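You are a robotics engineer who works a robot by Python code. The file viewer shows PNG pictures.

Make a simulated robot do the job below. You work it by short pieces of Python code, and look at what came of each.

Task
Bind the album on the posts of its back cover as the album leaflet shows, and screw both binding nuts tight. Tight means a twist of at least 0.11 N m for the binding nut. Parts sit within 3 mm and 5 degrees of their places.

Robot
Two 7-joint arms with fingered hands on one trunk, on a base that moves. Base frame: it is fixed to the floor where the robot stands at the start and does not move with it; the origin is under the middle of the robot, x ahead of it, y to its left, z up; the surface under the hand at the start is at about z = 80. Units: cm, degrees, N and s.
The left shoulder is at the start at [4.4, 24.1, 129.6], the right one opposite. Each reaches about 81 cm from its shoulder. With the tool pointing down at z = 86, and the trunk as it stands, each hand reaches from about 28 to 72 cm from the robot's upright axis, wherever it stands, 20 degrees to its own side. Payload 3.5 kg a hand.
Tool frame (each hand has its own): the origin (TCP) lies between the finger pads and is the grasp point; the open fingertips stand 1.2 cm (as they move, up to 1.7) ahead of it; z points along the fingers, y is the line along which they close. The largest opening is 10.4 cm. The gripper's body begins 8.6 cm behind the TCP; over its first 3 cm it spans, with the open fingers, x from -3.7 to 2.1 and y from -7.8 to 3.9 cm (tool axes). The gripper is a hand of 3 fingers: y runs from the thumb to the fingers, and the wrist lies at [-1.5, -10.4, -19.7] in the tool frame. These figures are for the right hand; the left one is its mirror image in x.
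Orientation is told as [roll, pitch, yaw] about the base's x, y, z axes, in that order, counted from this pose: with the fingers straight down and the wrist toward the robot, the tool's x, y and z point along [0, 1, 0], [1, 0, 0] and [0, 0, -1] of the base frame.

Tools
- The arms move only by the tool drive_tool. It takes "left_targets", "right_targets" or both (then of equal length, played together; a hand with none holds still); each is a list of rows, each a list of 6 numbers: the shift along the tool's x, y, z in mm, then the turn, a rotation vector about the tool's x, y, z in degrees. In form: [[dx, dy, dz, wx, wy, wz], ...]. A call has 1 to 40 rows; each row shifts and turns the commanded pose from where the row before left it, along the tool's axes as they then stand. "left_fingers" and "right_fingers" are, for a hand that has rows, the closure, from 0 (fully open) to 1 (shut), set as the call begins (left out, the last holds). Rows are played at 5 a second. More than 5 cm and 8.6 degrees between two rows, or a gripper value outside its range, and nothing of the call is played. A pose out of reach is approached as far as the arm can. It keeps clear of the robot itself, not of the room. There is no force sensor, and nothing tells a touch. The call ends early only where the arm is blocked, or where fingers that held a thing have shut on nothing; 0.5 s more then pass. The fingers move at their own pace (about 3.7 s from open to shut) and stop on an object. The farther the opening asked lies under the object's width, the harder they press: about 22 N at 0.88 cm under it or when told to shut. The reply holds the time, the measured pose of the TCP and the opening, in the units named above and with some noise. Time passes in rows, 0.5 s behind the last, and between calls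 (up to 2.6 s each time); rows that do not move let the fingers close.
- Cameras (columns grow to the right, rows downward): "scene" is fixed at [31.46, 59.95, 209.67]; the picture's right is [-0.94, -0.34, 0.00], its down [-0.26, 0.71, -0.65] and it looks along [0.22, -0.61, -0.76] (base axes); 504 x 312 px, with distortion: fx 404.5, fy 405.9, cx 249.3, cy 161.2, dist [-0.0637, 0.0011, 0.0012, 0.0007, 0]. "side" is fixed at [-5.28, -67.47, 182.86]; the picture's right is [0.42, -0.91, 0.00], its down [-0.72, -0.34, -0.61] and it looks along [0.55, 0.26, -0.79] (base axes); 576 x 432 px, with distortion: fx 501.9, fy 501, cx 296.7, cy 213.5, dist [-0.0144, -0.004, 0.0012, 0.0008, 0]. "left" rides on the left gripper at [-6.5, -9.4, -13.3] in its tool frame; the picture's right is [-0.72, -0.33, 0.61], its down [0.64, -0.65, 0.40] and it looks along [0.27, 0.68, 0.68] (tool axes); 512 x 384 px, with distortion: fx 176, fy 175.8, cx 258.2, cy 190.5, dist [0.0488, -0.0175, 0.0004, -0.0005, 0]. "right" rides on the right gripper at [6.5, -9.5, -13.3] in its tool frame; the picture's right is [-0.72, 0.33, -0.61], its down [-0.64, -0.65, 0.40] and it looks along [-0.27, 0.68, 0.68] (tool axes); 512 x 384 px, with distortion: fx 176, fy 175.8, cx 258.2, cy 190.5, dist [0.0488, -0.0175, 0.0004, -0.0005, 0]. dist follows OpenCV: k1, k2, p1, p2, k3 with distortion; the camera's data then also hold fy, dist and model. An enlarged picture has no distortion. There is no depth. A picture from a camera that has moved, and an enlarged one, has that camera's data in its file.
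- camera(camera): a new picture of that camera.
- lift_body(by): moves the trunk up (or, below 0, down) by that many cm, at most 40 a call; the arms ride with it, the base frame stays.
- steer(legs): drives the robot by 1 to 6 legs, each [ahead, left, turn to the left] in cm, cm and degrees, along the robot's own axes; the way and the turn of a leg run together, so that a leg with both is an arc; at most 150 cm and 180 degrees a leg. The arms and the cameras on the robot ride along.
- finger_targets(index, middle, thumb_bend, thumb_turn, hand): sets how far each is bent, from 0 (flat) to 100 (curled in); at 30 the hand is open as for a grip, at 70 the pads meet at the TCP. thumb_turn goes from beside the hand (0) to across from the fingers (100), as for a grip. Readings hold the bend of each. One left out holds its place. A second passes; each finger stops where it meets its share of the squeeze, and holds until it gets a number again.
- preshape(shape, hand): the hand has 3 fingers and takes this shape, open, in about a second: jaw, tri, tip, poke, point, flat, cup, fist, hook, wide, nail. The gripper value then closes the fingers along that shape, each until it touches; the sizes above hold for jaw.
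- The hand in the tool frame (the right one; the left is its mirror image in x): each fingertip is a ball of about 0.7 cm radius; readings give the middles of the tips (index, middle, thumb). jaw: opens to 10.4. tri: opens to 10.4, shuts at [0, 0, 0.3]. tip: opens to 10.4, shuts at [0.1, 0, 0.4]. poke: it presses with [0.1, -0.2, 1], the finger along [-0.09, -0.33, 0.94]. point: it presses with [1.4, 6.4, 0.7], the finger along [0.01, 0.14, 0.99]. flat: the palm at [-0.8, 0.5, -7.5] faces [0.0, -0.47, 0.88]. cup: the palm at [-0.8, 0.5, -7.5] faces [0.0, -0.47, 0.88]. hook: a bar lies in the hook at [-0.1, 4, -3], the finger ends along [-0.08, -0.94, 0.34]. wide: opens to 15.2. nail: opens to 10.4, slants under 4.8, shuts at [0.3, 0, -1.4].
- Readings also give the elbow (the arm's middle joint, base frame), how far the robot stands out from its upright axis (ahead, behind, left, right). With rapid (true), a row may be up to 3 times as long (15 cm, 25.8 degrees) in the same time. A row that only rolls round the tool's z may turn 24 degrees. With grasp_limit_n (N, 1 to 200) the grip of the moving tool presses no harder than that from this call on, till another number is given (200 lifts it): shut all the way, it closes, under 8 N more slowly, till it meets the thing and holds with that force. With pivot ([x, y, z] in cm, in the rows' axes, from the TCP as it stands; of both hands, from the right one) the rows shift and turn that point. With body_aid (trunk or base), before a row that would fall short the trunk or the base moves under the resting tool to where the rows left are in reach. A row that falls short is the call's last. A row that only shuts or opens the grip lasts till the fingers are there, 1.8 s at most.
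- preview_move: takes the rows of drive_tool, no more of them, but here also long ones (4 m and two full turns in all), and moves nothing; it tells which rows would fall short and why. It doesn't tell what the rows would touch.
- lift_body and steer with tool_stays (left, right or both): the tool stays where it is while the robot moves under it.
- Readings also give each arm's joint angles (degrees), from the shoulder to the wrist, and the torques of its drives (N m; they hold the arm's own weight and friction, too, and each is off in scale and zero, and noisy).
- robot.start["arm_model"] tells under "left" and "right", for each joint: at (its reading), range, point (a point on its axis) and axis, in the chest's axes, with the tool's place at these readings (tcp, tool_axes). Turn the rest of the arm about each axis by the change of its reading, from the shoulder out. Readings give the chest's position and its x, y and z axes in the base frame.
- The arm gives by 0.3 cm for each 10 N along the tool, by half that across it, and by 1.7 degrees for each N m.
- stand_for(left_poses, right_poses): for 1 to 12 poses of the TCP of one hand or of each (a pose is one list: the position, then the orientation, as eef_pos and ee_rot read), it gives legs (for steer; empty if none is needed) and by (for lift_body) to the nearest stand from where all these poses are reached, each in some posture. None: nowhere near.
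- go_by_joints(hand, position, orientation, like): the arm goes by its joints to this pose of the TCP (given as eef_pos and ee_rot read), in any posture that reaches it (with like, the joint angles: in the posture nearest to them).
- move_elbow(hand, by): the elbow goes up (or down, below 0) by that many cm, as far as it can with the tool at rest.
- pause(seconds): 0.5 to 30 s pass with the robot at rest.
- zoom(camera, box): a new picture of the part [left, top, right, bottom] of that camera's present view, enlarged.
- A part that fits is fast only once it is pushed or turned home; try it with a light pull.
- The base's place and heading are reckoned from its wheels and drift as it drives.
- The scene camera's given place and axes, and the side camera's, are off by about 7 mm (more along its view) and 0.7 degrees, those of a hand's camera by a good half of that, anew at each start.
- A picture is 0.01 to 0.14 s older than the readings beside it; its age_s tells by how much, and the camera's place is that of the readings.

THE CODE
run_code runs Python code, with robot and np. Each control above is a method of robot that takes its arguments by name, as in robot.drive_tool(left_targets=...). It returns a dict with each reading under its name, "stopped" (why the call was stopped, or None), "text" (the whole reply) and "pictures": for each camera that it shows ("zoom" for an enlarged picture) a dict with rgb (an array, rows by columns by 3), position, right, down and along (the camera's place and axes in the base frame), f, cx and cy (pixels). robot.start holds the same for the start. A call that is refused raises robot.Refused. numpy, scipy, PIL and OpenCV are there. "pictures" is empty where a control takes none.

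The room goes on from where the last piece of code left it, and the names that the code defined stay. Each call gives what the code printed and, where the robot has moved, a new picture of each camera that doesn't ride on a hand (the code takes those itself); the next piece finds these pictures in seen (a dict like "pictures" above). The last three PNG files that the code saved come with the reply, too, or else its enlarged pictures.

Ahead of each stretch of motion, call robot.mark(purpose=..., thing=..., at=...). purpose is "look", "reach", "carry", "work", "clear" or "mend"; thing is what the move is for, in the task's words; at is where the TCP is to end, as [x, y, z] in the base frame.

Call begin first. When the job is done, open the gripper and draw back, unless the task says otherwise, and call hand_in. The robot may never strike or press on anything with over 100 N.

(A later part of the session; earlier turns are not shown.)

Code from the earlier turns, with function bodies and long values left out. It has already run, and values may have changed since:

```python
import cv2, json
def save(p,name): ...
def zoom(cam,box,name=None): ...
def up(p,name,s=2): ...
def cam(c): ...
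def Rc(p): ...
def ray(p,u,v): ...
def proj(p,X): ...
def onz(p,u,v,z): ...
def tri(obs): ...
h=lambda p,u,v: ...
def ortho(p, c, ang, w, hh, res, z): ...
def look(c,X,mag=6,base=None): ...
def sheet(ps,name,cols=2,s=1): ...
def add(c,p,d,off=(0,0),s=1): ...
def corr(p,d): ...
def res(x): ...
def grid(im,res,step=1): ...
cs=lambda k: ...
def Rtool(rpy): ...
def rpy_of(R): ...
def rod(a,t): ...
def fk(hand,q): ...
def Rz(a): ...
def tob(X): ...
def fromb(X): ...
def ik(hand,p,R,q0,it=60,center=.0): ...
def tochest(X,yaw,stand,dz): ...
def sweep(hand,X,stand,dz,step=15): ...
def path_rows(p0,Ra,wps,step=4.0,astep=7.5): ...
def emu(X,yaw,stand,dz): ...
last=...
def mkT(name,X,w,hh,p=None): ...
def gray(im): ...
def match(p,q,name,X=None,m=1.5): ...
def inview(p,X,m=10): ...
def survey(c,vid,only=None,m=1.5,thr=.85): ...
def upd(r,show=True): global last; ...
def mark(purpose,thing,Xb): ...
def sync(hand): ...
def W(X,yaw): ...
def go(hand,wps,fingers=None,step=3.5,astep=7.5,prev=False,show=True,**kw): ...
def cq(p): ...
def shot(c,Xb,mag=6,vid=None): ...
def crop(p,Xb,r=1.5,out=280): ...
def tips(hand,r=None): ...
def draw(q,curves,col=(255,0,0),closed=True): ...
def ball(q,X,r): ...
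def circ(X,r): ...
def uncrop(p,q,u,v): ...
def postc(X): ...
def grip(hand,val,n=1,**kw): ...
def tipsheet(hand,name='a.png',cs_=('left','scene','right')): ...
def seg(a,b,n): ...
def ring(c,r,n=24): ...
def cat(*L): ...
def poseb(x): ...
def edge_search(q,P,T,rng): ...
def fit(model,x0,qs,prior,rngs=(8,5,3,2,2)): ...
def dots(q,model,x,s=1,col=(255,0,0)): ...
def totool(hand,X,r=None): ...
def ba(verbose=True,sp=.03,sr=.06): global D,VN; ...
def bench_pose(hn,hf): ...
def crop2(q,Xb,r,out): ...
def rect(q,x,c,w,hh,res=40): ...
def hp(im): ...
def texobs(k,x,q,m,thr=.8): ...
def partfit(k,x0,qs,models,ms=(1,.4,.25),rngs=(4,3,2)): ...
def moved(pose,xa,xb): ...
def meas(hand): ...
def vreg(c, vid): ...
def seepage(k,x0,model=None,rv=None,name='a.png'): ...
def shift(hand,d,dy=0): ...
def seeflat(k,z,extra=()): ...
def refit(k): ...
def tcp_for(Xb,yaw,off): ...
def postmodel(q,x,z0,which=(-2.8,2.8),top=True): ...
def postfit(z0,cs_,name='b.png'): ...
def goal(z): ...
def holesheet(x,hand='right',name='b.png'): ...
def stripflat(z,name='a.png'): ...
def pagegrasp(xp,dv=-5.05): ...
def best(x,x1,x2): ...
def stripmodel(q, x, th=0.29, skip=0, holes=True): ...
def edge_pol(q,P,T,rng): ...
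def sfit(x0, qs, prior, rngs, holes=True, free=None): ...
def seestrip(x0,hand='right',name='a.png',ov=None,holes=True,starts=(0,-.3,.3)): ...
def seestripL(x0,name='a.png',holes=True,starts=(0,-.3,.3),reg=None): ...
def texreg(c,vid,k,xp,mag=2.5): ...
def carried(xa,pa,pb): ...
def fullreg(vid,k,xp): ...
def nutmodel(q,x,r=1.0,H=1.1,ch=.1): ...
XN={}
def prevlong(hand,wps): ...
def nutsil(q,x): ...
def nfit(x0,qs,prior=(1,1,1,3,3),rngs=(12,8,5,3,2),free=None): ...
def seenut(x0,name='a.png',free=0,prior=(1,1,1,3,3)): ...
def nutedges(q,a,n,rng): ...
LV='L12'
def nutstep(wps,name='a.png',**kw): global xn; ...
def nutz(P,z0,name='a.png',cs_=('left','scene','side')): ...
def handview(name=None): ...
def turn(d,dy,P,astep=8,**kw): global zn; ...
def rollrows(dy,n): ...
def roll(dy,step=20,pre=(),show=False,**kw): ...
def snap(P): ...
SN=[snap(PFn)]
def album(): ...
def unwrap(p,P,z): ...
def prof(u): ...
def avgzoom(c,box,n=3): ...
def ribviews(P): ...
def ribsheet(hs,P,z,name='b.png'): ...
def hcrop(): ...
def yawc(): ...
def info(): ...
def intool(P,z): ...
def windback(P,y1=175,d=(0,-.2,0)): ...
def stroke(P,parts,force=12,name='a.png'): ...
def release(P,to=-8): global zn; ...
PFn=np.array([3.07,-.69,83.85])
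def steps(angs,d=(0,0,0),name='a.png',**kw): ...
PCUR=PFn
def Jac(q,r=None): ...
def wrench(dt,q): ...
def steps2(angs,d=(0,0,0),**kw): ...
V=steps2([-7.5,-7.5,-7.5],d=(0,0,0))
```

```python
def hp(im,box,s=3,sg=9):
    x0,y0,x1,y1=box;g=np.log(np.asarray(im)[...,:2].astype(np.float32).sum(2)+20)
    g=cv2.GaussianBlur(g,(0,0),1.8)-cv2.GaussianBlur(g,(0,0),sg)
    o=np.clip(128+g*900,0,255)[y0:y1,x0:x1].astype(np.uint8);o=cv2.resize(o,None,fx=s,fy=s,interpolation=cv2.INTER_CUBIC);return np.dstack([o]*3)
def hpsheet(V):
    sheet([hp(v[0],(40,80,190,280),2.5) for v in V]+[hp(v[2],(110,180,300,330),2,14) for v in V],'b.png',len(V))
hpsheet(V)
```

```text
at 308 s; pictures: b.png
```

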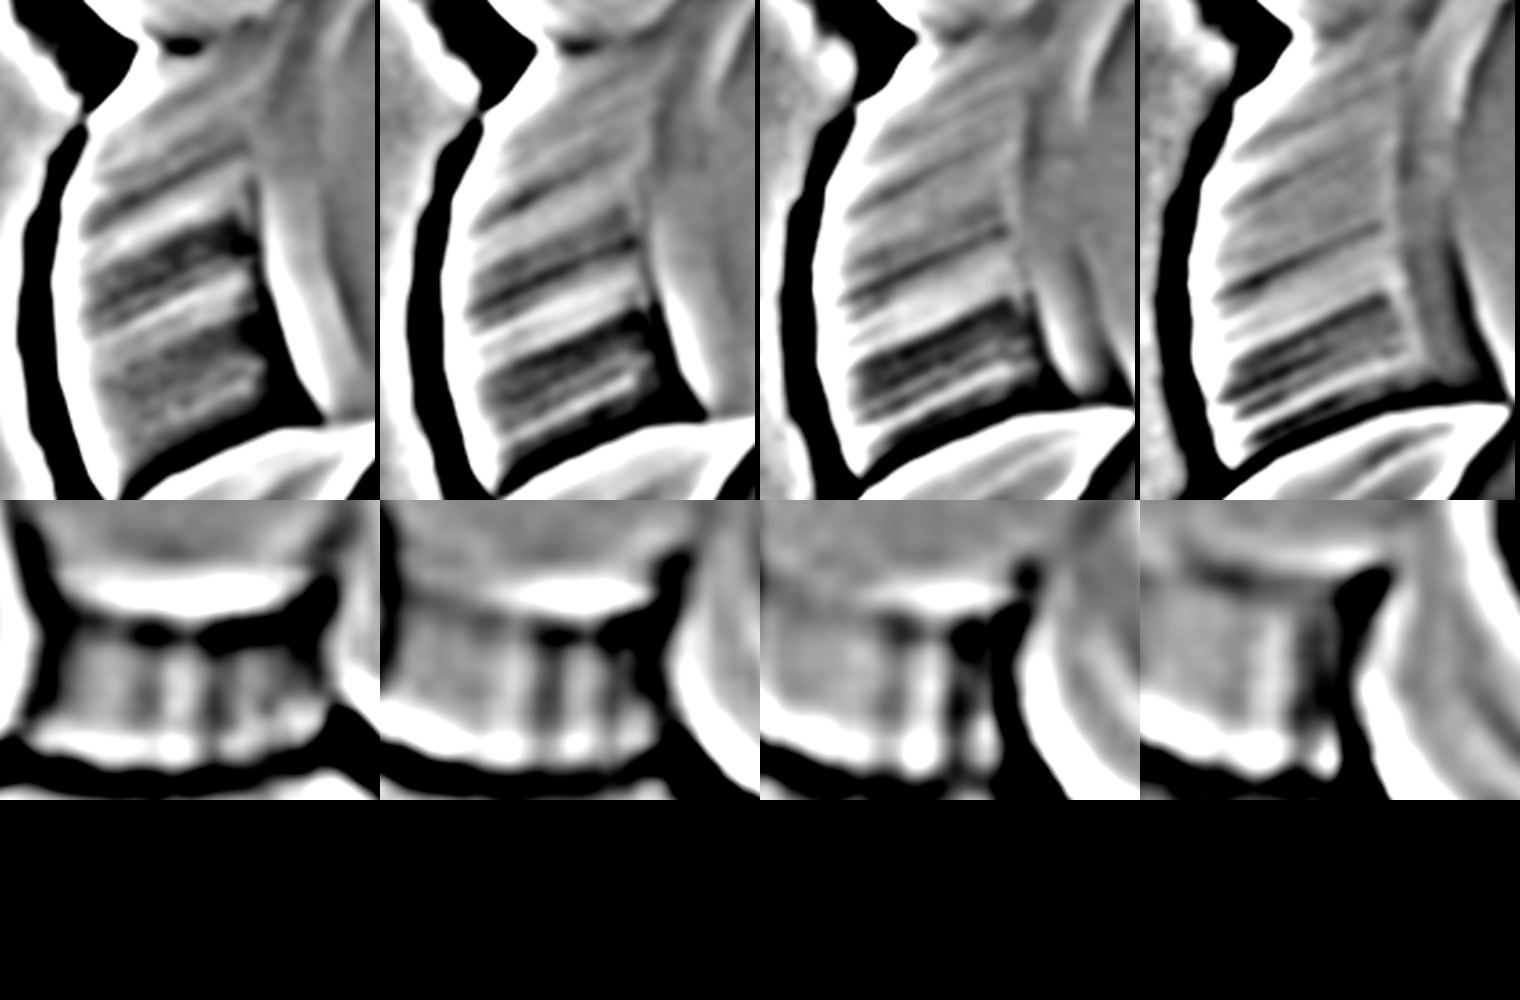

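```python
V=steps2([-22.5,-22.5],d=(0,.1,0));hpsheet(V)
```

```text
-25.5 [ 3.089 -0.575 84.07 ] [  0.   -0.1 -25.3] 0.93 [[0.97, 1.06, 0.43], [-1.03, 1.23, 0.29], [-0.25, -1.25, 0.17]] [10.17, 2.64, 3.54, 1.27, -0.47, -1.07, 0.04]
-48.0 [ 3.121 -0.549 84.05 ] [  0.3   0.2 -47.7] 0.93 [[0.95, 1.05, 0.46], [-1.03, 1.23, 0.29], [-0.25, -1.25, 0.17]] [10.09, 2.68, 3.67, 1.04, -0.17, -1.44, -0.02]
at 310 s; pictures: scene, side, a.png, b.png
```

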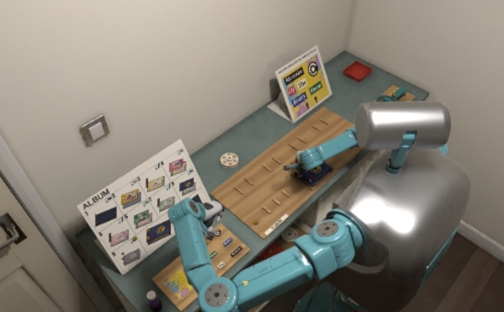

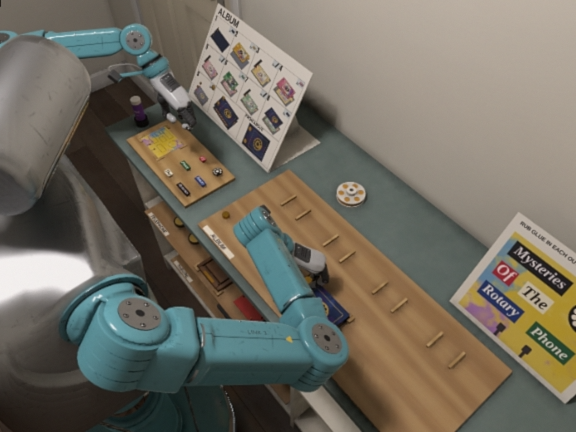

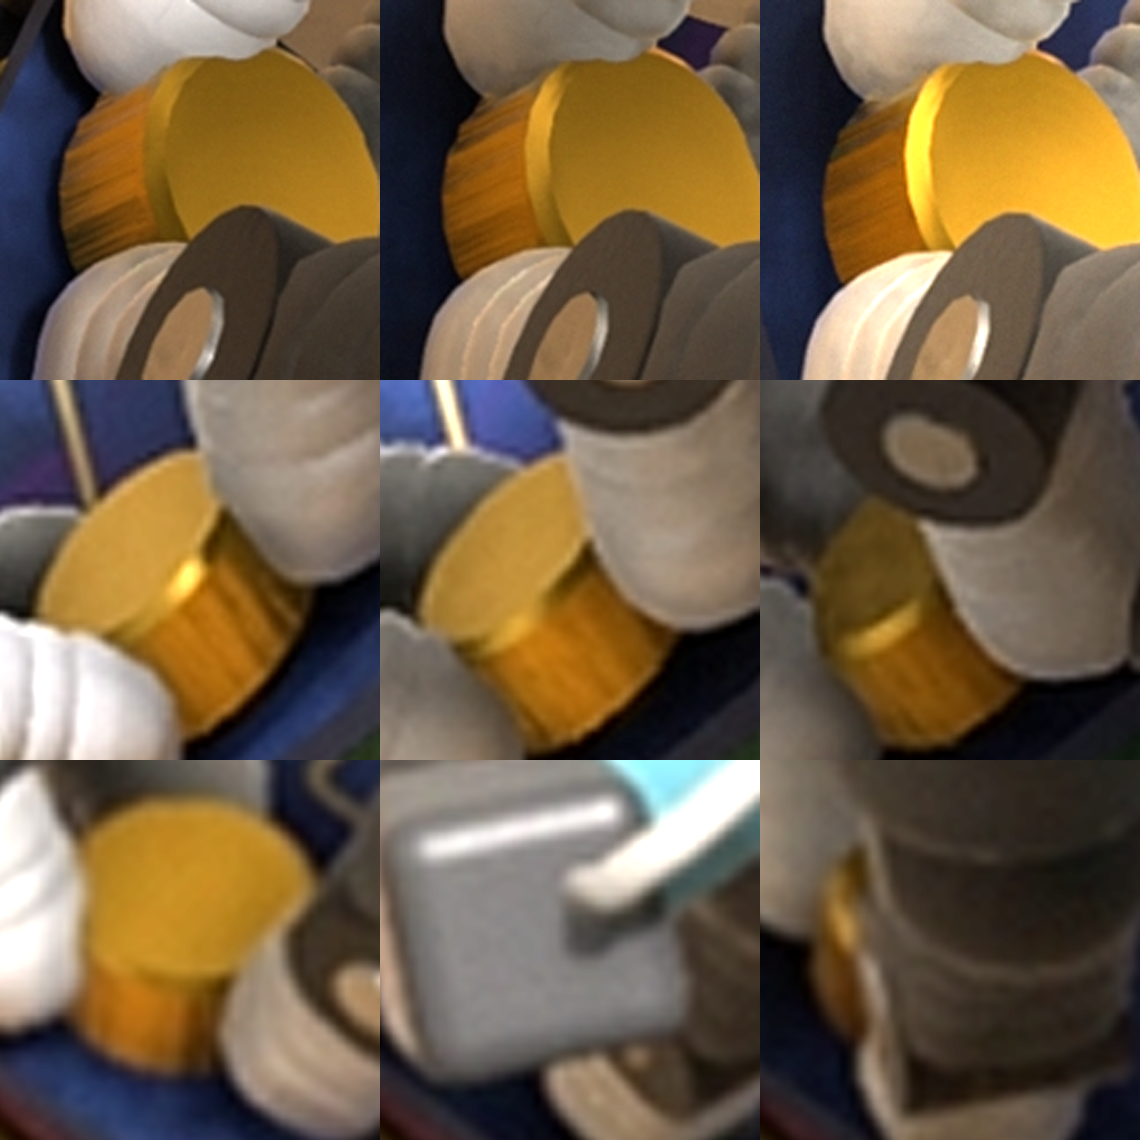

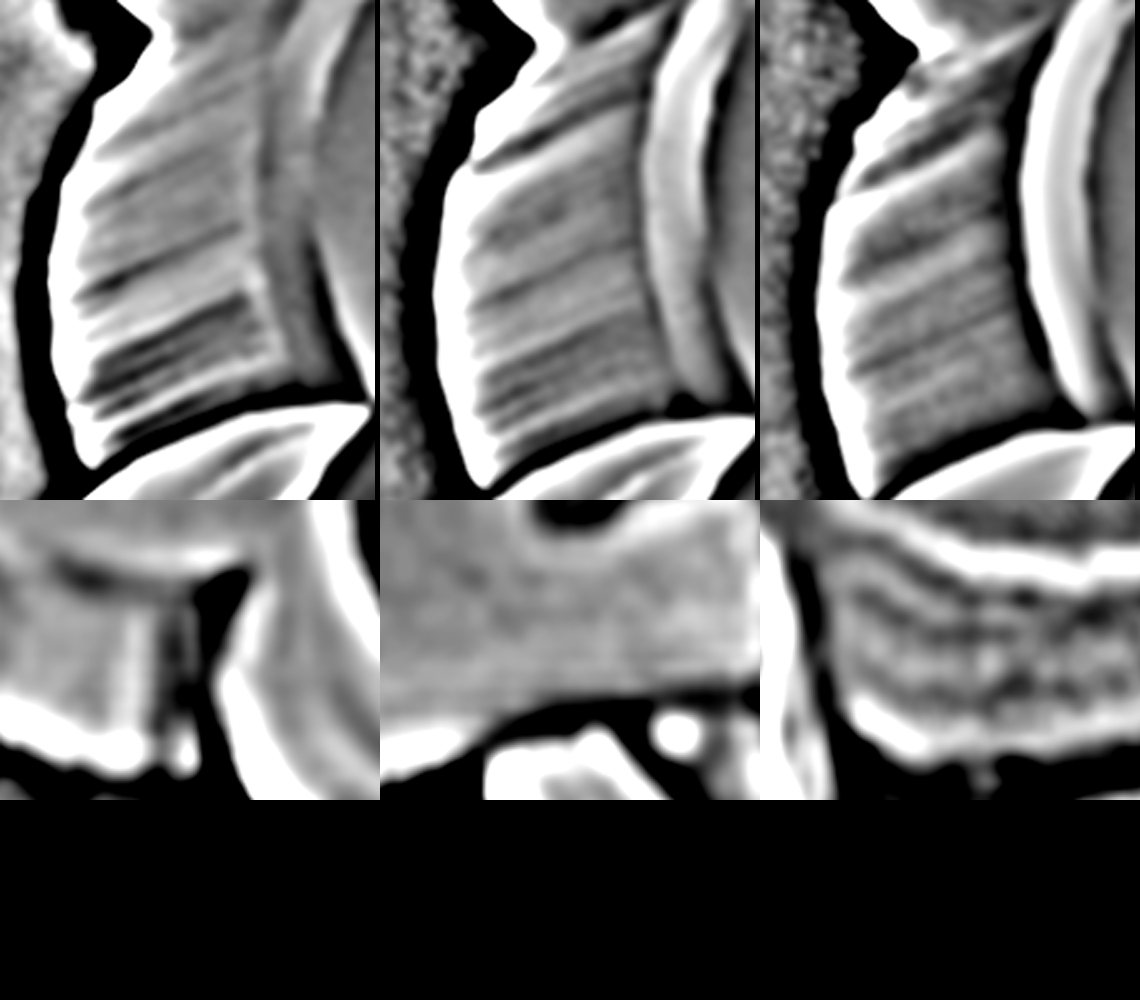

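```python
P1=np.r_[XN['n1'][:2],81.5];P2=np.r_[PCUR[:2],83.55]
sheet([crop(shot(c,P,6,LV if c=='left' else None),P,2.2,420) for P in (P1,P2) for c in('left','scene','side')],'a.png',3)
print(last['right joints allow a turn about the tool\'s z of'],last['right_joint angles'])
sheet([crop(s[0],np.r_[PFn[:2],83.5],1.8,300) for s in SN]+[crop(s[1],np.r_[PFn[:2],83.5],1.8,300) for s in SN],'b.png',len(SN));print(len(SN))
```

```text
[60.0, -100.0] [57.8, 27.0, -81.4, 106.6, 22.6, -109.5, 118.3]
7
at 310 s; pictures: a.png
```

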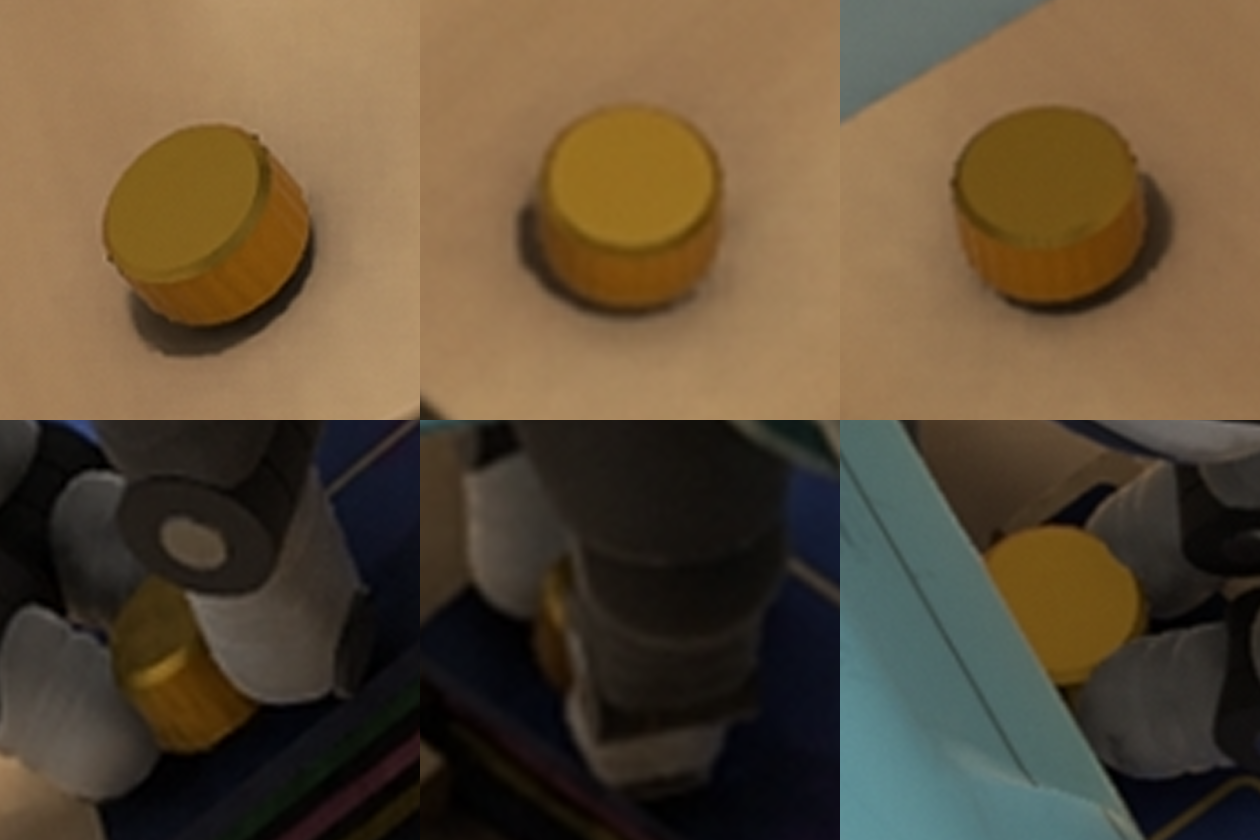

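```python
V=steps2([-7.5,-7.5,-7.5],d=(0,0,0));hpsheet(V)
```

```text
-55.5 [ 3.185 -0.452 83.95 ] [  0.    0.  -55.2] 0.93 [[0.96, 1.0, 0.34], [-1.03, 1.23, 0.29], [-0.25, -1.25, 0.17]] [9.99, 2.27, 3.4, 1.06, -0.04, -1.45, 0.03]
-63.0 [ 3.225 -0.466 84.   ] [  0.1   0.  -62.8] 0.94 [[0.85, 0.9, 0.31], [-1.03, 1.23, 0.29], [-0.36, -1.22, 0.23]] [9.77, 2.06, 3.04, 1.28, 0.26, -1.53, 0.03]
-70.5 [ 3.366 -0.598 83.88 ] [  0.4  -0.1 -70.6] 0.94 [[0.76, 0.84, 0.39], [-1.03, 1.23, 0.29], [0.01, -1.24, 0.31]] [10.79, 0.74, 2.87, 1.51, 0.46, -1.39, -0.07]
at 312 s; pictures: scene, side, a.png, b.png
```

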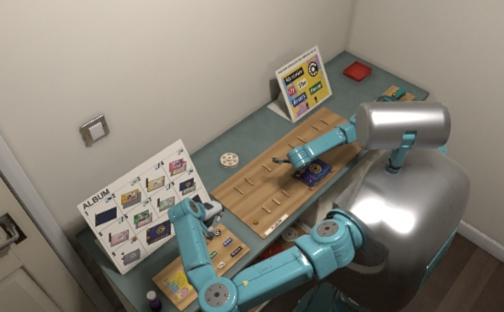

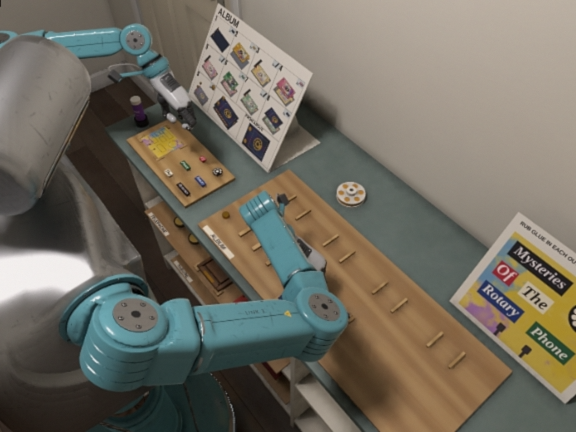

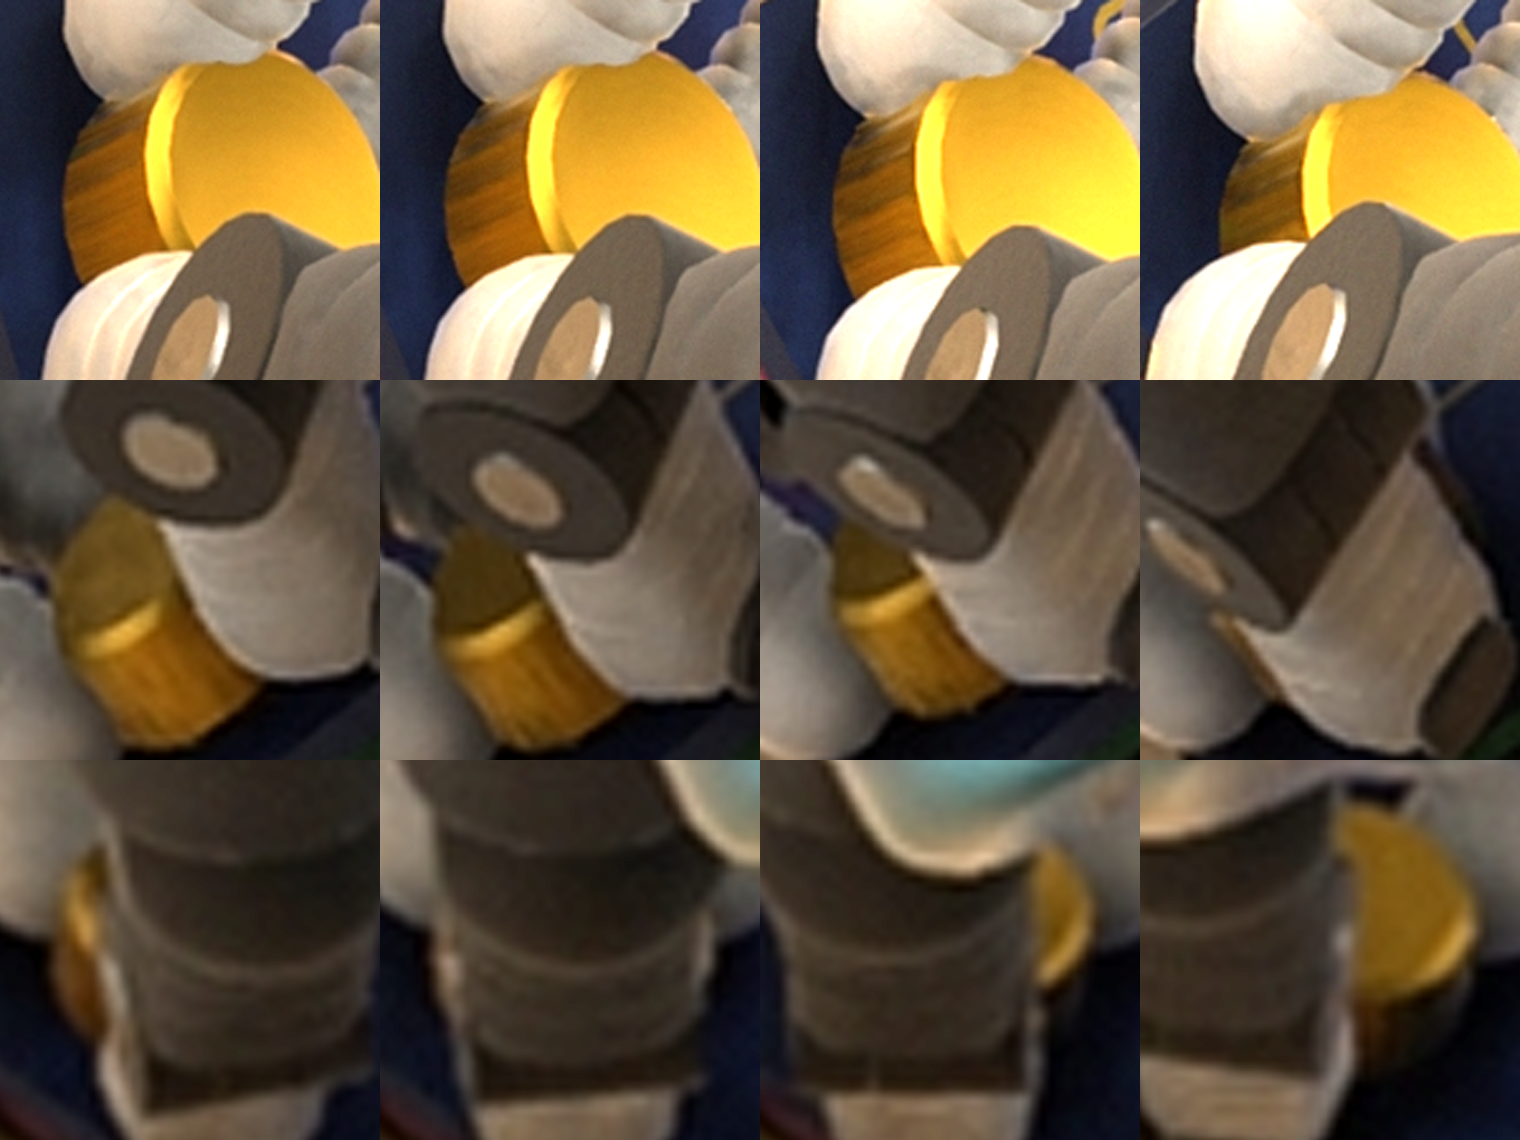

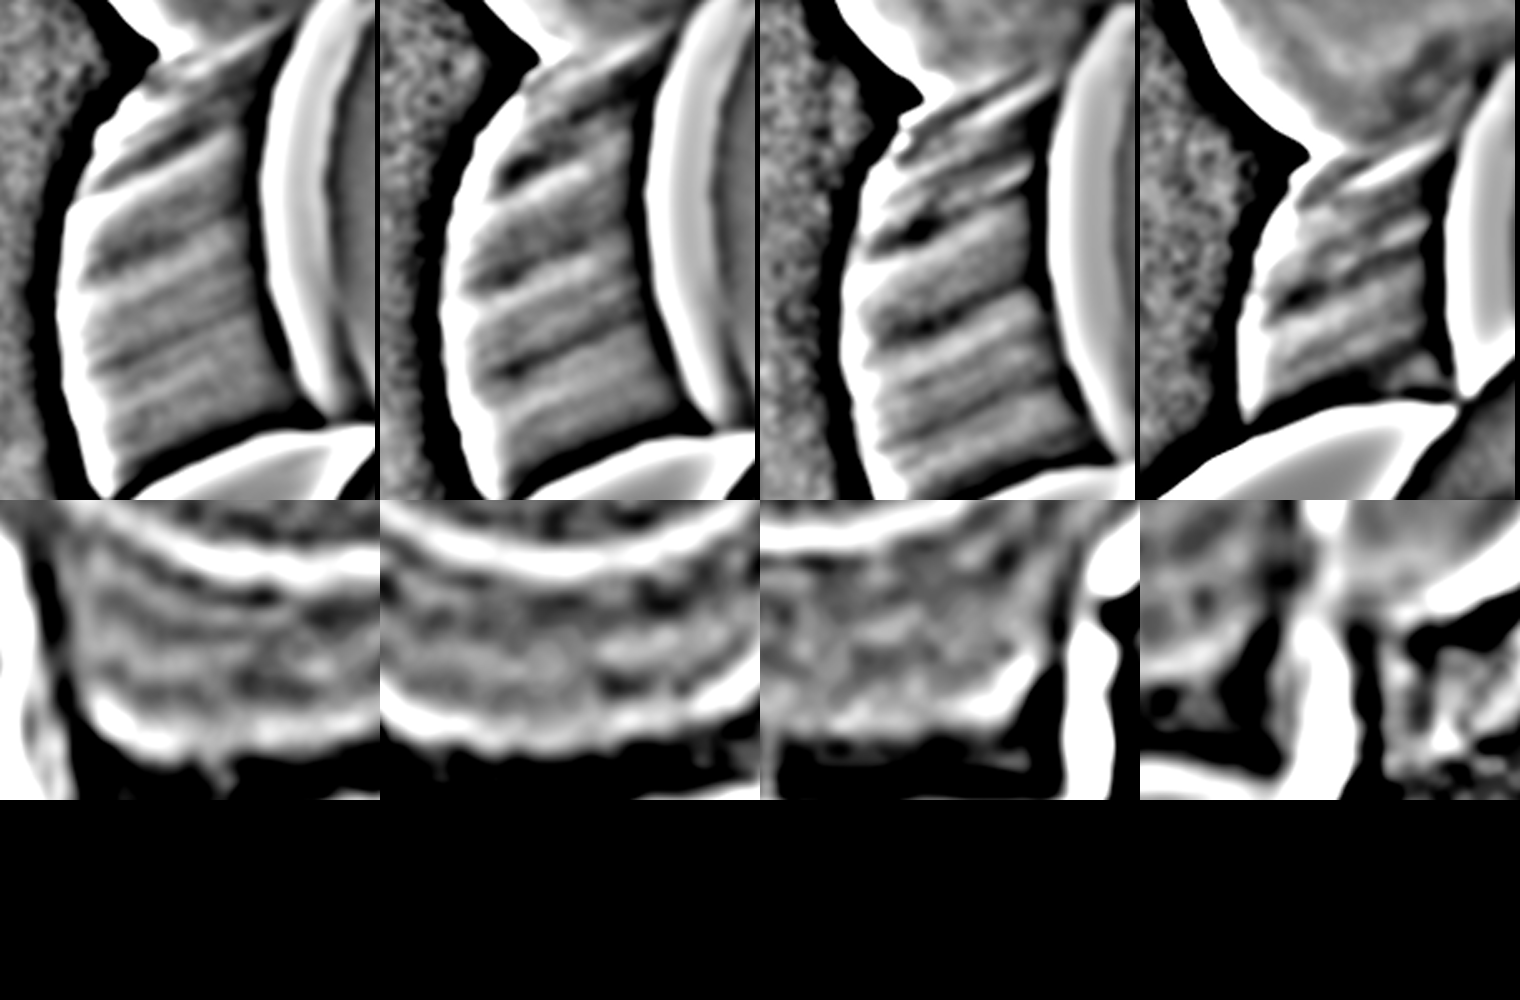

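```python
def tqs(n=3):
    T=[last['right_joint torques']];Y=[last['right_ee_rot']];Q=[last['right_joint angles']]
    for i in range(n):
        upd(robot.pause(seconds=.5),False);T.append(last['right_joint torques']);Y.append(last['right_ee_rot']);Q.append(last['right_joint angles'])
    print(np.array(T),np.mean(Y,0),np.mean(Q,0),last['right_fingertips']);return np.array(T)
Ta=tqs(3);qa=last['right_joint angles']
upd(robot.drive_tool(right_targets=[[0]*6],right_fingers=.68),False);info()
Tb=tqs(3)
print(Jac(qa))
print(wrench(Ta.mean(0)-Tb.mean(0),qa))
S=snap(PCUR)
sheet([crop(p,np.r_[PCUR[:2],83.7],3,420) for p in S]+[crop(shot('right',np.r_[PCUR[:2],83.7],4),np.r_[PCUR[:2],83.7],3,420)],'a.png',2)
```

```text
[[10.79  0.74  2.87  1.51  0.46 -1.39 -0.07]
 [10.72  0.54  2.75  1.7   0.81 -1.4  -0.14]
 [ 9.98  0.62  2.85  1.79  0.79 -1.49 -0.14]
 [10.18  0.38  2.6   1.62  0.79 -1.53 -0.13]] [  0.425  -0.175 -96.   ] [  64.925   20.7    -86.825   96.2     37.35  -115.275  141.7  ] [[0.67, 0.65, 0.25], [-0.95, 1.17, 0.27], [0.16, -1.23, 0.23]]
-70.5 [ 3.098 -0.781 83.95 ] [  0.3  -0.2 -70.7] 3.57 [[0.86, 2.43, 0.4], [-0.84, 2.51, 0.48], [-0.02, -2.5, 0.27]] [12.28, -0.88, 3.9, 1.94, -0.24, -0.04, 0.03]
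[[12.28 -0.88  3.9   1.94 -0.24 -0.04  0.03]
 [11.86 -1.42  3.77  1.75 -0.11  0.01  0.01]
 [11.34 -1.22  3.73  1.83 -0.01  0.12  0.03]
 [10.88 -1.18  3.34  2.17  0.26  0.03  0.02]] [  0.325  -0.3   -96.1  ] [  64.925   20.9    -86.8     96.475   37.6   -115.65   141.75 ] [[0.77, 2.41, 0.45], [-0.85, 2.53, 0.4], [-0.02, -2.5, 0.27]]
[[ 0.385  0.068  0.181 -0.13  -0.197  0.077  0.037]
 [-0.006 -0.538  0.113  0.244  0.046  0.196  0.   ]
 [ 0.394 -0.046  0.211  0.092 -0.073 -0.074  0.009]
 [-0.015 -0.52   0.794  0.502  0.258  0.9    0.207]
 [-1.     0.007 -0.365 -0.059  0.963 -0.208 -0.569]
 [ 0.    -0.854 -0.487  0.863 -0.083  0.383 -0.796]]
(array([-5.516, -4.279,  2.398, -0.008,  0.017, -0.067]), array([0.555, 0.519, 0.688, 0.094, 0.088, 0.064]))
at 317 s; pictures: scene, side, a.png
```

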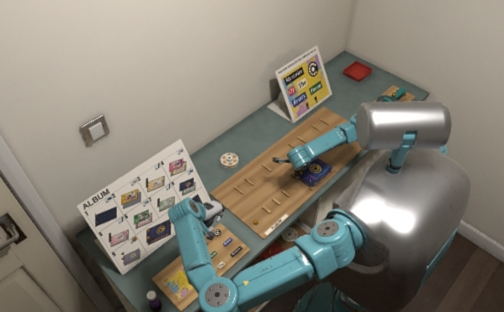

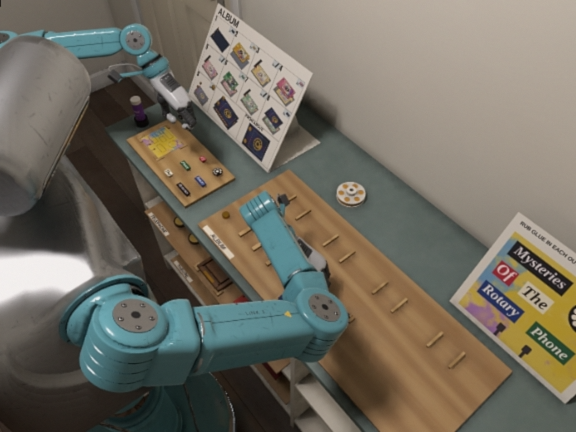

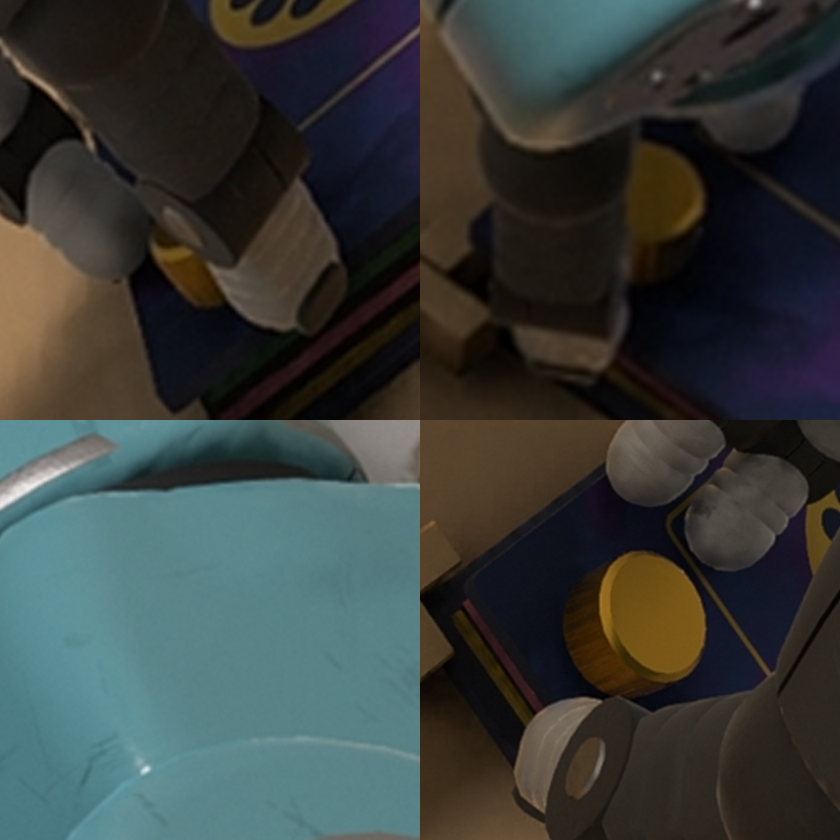

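```python
Yq=np.array([-70.5,-48,-12.5]);Qq=np.array([[64.9,20.7,-86.8,96.2,37.35,-115.3,141.7],[57.8,27,-81.4,106.6,22.6,-109.5,118.3],[62.7,39.2,-89.4,116.3,20.2,-84.9,94.7]])
qf=lambda y:np.array([np.polyval(np.polyfit(Yq,Qq[:,i],2),y) for i in range(7)])
f0=np.array([11.29,0.33,4.74,2.62,-0.49,0.06,0.02]);f1=Tb.mean(0)
for y,t in [(-12.5,[11.18,3.32,4.4,0.9,-0.59,-1.05,-0.05]),(4.5,[10.53,3.26,4.47,0.55,-0.59,-0.81,0.0]),(-3,[11.52,4.15,4.25,1.02,-0.6,-0.99,0.0]),(-25.5,[10.17,2.64,3.54,1.27,-0.47,-1.07,0.04]),(-48,[10.09,2.68,3.67,1.04,-0.17,-1.44,-0.02]),(-55.5,[9.99,2.27,3.4,1.06,-0.04,-1.45,0.03]),(-63,[9.77,2.06,3.04,1.28,0.26,-1.53,0.03]),(-70.5,Ta[0]),(-70.5,Ta[1:].mean(0))]:
    fr=f0+(f1-f0)*(y+12.5)/(-58)
    w,s=wrench(np.array(t)-fr,qf(y));print(y,w,s[5].round(3))
print(album()[0])
```

```text
-12.5 [ 0.442 -4.962 -0.711  0.021  0.018 -0.095] 0.063
4.5 [ 1.738 -3.669 -3.034  0.049  0.086 -0.111] 0.055
-3 [ 0.348 -5.076 -0.615  0.085  0.023 -0.125] 0.059
-25.5 [-0.8   -4.47  -1.401 -0.025 -0.119 -0.19 ] 0.065
-48 [-2.299 -5.978  0.381  0.004 -0.038 -0.129] 0.064
-55.5 [-2.703 -5.725  0.449 -0.007 -0.048 -0.172] 0.063
-63 [-3.962 -5.635  0.885  0.005 -0.05  -0.184] 0.063
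-70.5 [-4.368 -4.453  2.251 -0.014 -0.002 -0.065] 0.064
-70.5 [-5.889 -4.231  2.455 -0.006  0.024 -0.068] 0.064
Traceback (most recent call last):
  File "code120", line 7, in <module>
    print(album()[0])
          ~~~~~^^
  File "code95", line 4, in album
    return partfit('cover',xcv,qs,[None]*3),qs
           ~~~~~~~^^^^^^^^^^^^^^^^^^^^^^^^^
  File "code32", line 37, in partfit
    O=[texobs(k,x,q,m) for q in qs]
       ~~~~~~^^^^^^^^^
  File "code32", line 24, in texobs
    im=hp(rect(q,x,c,w+2*m,hh+2*m));s=cv2.matchTemplate(im,T,cv2.TM_CCOEFF_NORMED);_,mx,_,(u,v)=cv2.minMaxLoc(s)
TypeError: hp() missing 1 required positional argument: 'box'
at 317 s; pictures: 1919_zoom.png, 1921_zoom.png, 1923_zoom.png
```

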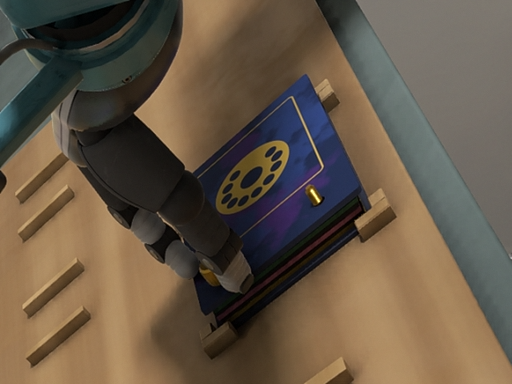

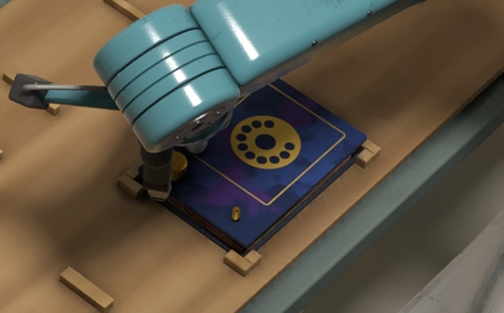

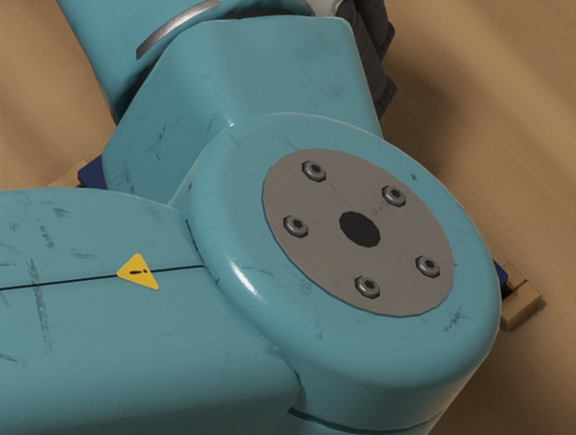

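```python
import linecache
hpk=hp
def hpsheet(V):
    sheet([hpk(v[0],(40,80,190,280),2.5) for v in V],'b.png',min(4,len(V)))
src=linecache.getlines('code32');print(''.join(src[:26]))
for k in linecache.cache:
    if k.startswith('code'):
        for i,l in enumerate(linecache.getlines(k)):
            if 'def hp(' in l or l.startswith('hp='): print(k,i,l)
```

```text
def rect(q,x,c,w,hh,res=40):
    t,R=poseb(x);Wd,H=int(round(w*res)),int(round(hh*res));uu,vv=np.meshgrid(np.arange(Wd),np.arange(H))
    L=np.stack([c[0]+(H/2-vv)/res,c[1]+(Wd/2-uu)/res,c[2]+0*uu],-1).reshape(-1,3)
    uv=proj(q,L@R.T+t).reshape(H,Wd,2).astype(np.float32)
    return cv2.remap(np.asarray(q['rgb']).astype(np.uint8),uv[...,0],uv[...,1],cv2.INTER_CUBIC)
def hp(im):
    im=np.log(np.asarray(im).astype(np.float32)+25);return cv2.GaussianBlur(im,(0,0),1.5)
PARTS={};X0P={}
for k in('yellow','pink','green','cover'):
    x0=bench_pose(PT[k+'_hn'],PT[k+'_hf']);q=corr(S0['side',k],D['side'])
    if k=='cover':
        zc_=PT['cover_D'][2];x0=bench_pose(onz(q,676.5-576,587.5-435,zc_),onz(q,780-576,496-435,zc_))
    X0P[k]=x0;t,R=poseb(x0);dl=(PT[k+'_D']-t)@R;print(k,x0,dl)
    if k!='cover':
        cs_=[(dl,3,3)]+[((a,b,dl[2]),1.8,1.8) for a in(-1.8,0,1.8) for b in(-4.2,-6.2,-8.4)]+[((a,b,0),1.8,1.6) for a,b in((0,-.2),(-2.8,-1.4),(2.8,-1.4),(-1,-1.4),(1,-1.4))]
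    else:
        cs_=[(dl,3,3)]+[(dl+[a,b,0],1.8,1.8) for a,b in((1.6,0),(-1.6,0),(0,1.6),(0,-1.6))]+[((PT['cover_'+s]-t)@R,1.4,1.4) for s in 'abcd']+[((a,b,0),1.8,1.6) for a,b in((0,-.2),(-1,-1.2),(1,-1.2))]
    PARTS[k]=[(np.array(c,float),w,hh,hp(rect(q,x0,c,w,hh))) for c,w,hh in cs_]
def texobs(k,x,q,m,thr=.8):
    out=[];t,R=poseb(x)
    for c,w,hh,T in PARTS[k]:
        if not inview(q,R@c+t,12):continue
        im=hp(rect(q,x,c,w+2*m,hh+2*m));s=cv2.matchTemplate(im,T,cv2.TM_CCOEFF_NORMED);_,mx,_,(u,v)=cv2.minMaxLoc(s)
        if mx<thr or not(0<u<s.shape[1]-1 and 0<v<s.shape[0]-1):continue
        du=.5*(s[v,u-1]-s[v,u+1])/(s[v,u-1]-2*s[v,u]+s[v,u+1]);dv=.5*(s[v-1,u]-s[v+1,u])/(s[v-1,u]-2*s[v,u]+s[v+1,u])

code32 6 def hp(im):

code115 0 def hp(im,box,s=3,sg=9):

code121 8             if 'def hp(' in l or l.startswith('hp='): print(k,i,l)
at 317 s; pictures: none, as the robot has not moved
```

```python
def hp(im):
    im=np.log(np.asarray(im).astype(np.float32)+25);return cv2.GaussianBlur(im,(0,0),1.5)
print(album()[0])
x0=np.r_[XN['n1'][:3],0,0,0];qs=[cq(shot(c,x0[:3],6,LV if c=='left' else None)) for c in('left','scene','side')]
x,n,e,E=nfit(x0,qs,(1,1,1,.05,.05));print(x,n,e)
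N1=XN['n1'][:3].copy()
path=[([3.1,0.3,87.5],-62),([1.9,13,89],10),([0.52,26.5,86.5],85),([0.52,27.98,84.2],95)]
go('right',path,astep=8.4,prev=True)
prevlong('right',path+[([0.52,27.98,82.0],95),([0.52,27.98,86],95),([-2.4,-0.63,86.5],170),([-2.4,-.63,84.3],170),([-2.4,-.63,84.3],60),([-2.4,-.63,84.3],-60)])
```

```text
cover tex [ 0.257 -0.863 82.515 -0.551  0.483 -0.697] fin [ 0.222 -0.791 82.531 -0.548  0.365 -0.664] n [7, 7, 0] med 0.12 []
[ 0.222 -0.791 82.531 -0.548  0.365 -0.664]
[ 0.568 28.226 81.934  0.001  0.002 -0.     0.     0.   ] [92, 34, 92] 0.4324757291716066
22 every row is in reach
22 every row is in reach
at 317 s; pictures: scene, side, 1931_zoom.png, 1933_zoom.png, 1935_zoom.png
```

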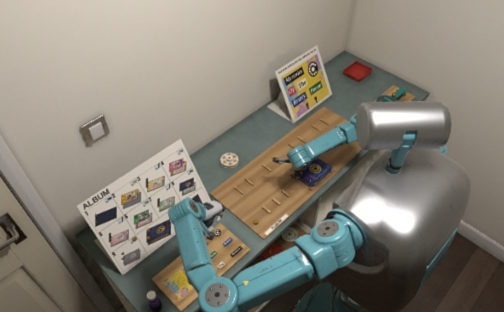

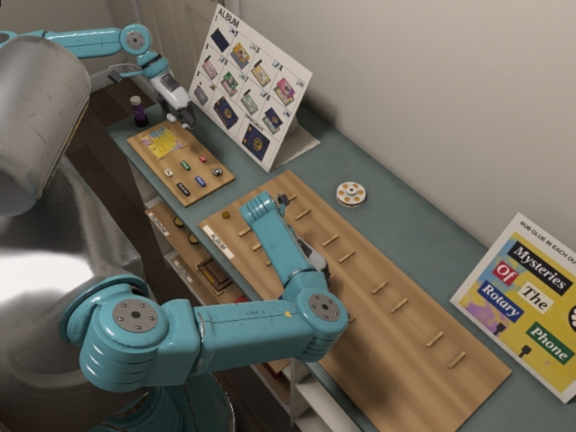

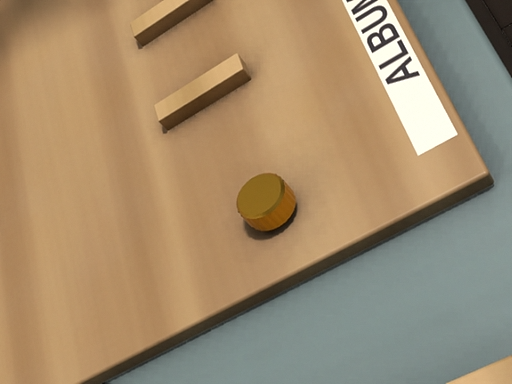

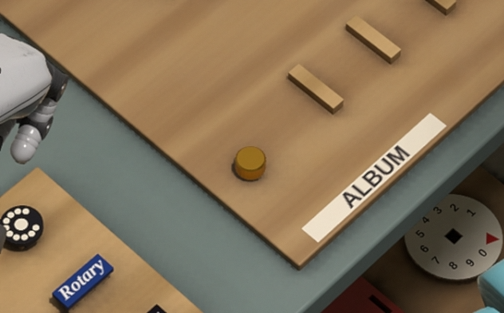

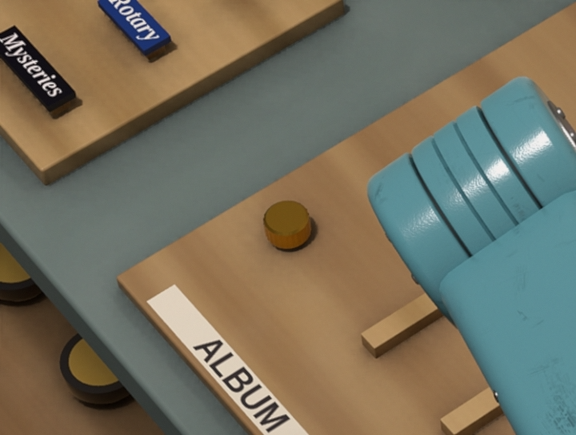

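```python
mark('reach','binding nut',[0.52,27.98,82.0])
path=[([3.15,-0.8,86.6],-64),([2.0,11,88.5],5),([0.6,25.5,86.8],82),([0.52,27.98,84.0],95)]
go('right',path,fingers=.67,astep=8.4)
xn=seenut(np.r_[N1,0,0,0],'a.png');print(last['right_fingertips'],last['right_joint torques'])
print(intool(N1,82.14))
```

```text
left b [ 1.906 46.398 97.91 ] [  0.    0.2 -75.4] gap 2.32 q [69.5, 74.7, -67.1, 103.0, 111.8, -64.9, -54.5] elb [-25.  67. 119.]
right b [ 0.53  28.199 83.74 ] [ 0.1  0.1 94.8] gap 3.57 q [80.5, -1.1, -106.2, 68.7, 102.3, -36.9, -35.6] elb [ -7.  -6. 113.]
t 321.5 stopped None [14.12, -12.66, -26.2] [17.36, -14.44, 122.82]
nut [ 0.512 28.11  82.216 -2.144  0.367 -0.    -3.002 -2.732] [68, 13, 58, 21] 0.35 tool [ 0.022 -0.084  1.524]
[[0.73, 2.5, 0.38], [-0.78, 2.56, 0.43], [-0.02, -2.5, 0.27]] [13.85, -2.06, 5.07, 1.03, 0.31, 0.44, 0.04]
[ 0.089 -0.047  1.6  ]
at 321 s; pictures: scene, side, a.png
```

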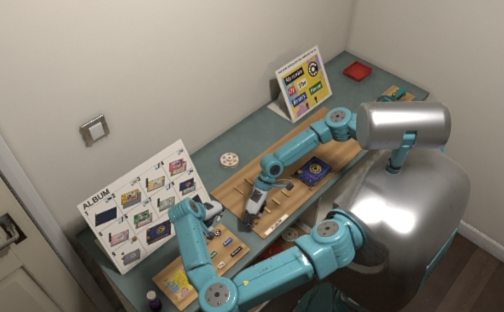

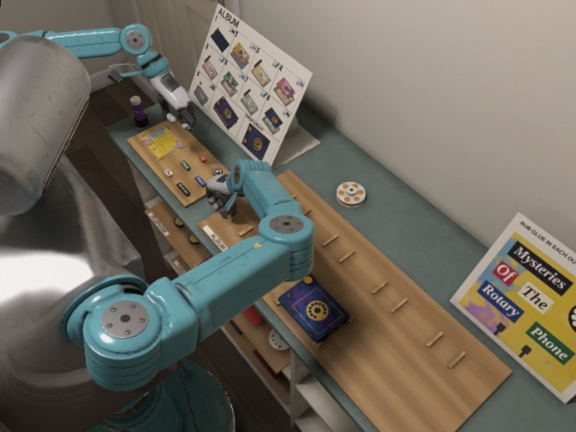

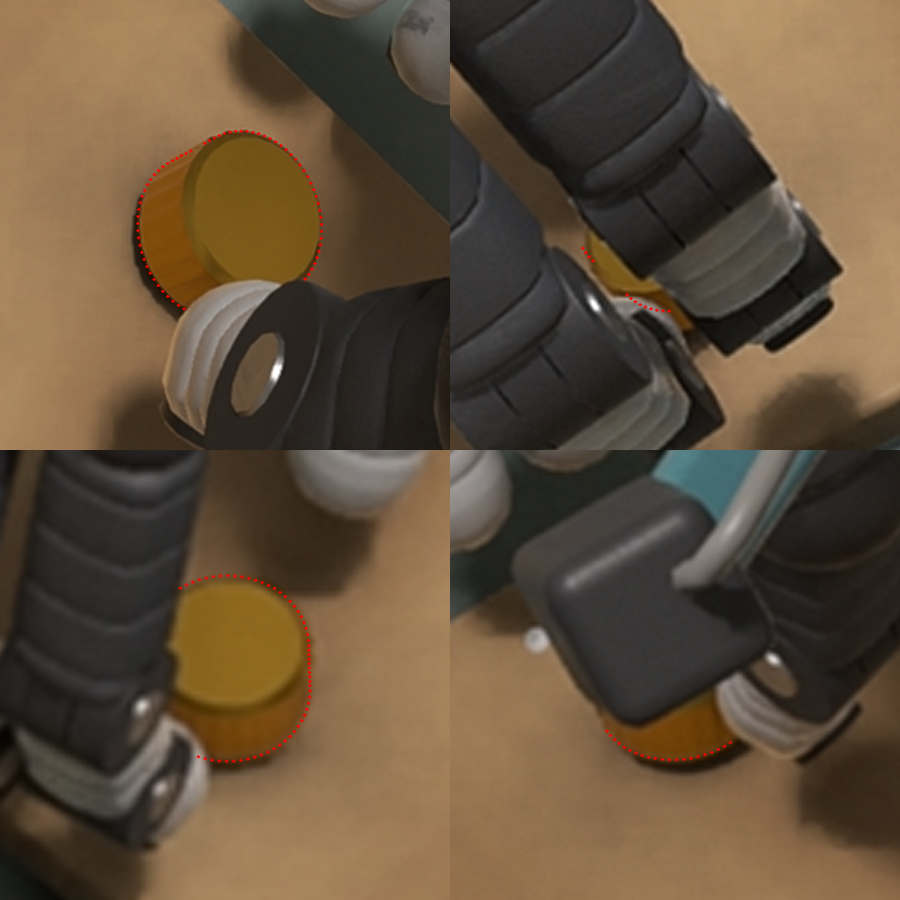

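```python
go('right',[(*shift('right',[-.02,-.15,-1.68]),.9)],show=False);info()
xn=seenut(np.r_[N1,0,0,0],'a.png');print(intool(N1,82.14))
```

```text
95.0 [ 0.43  27.941 82.01 ] [ 0.   0.1 94.8] 3.57 [[0.73, 2.5, 0.38], [-0.78, 2.56, 0.43], [-0.02, -2.5, 0.27]] [14.48, -1.89, 4.63, 1.21, 0.25, 0.57, 0.07]
nut [ 0.483 28.122 82.156 -5.4    1.662 -0.    -1.871 -7.448] [91, 16, 54, 14] 0.56 tool [-0.068  0.176 -0.147]
[ 0.044  0.256 -0.13 ]
at 322 s; pictures: scene, side, a.png
```

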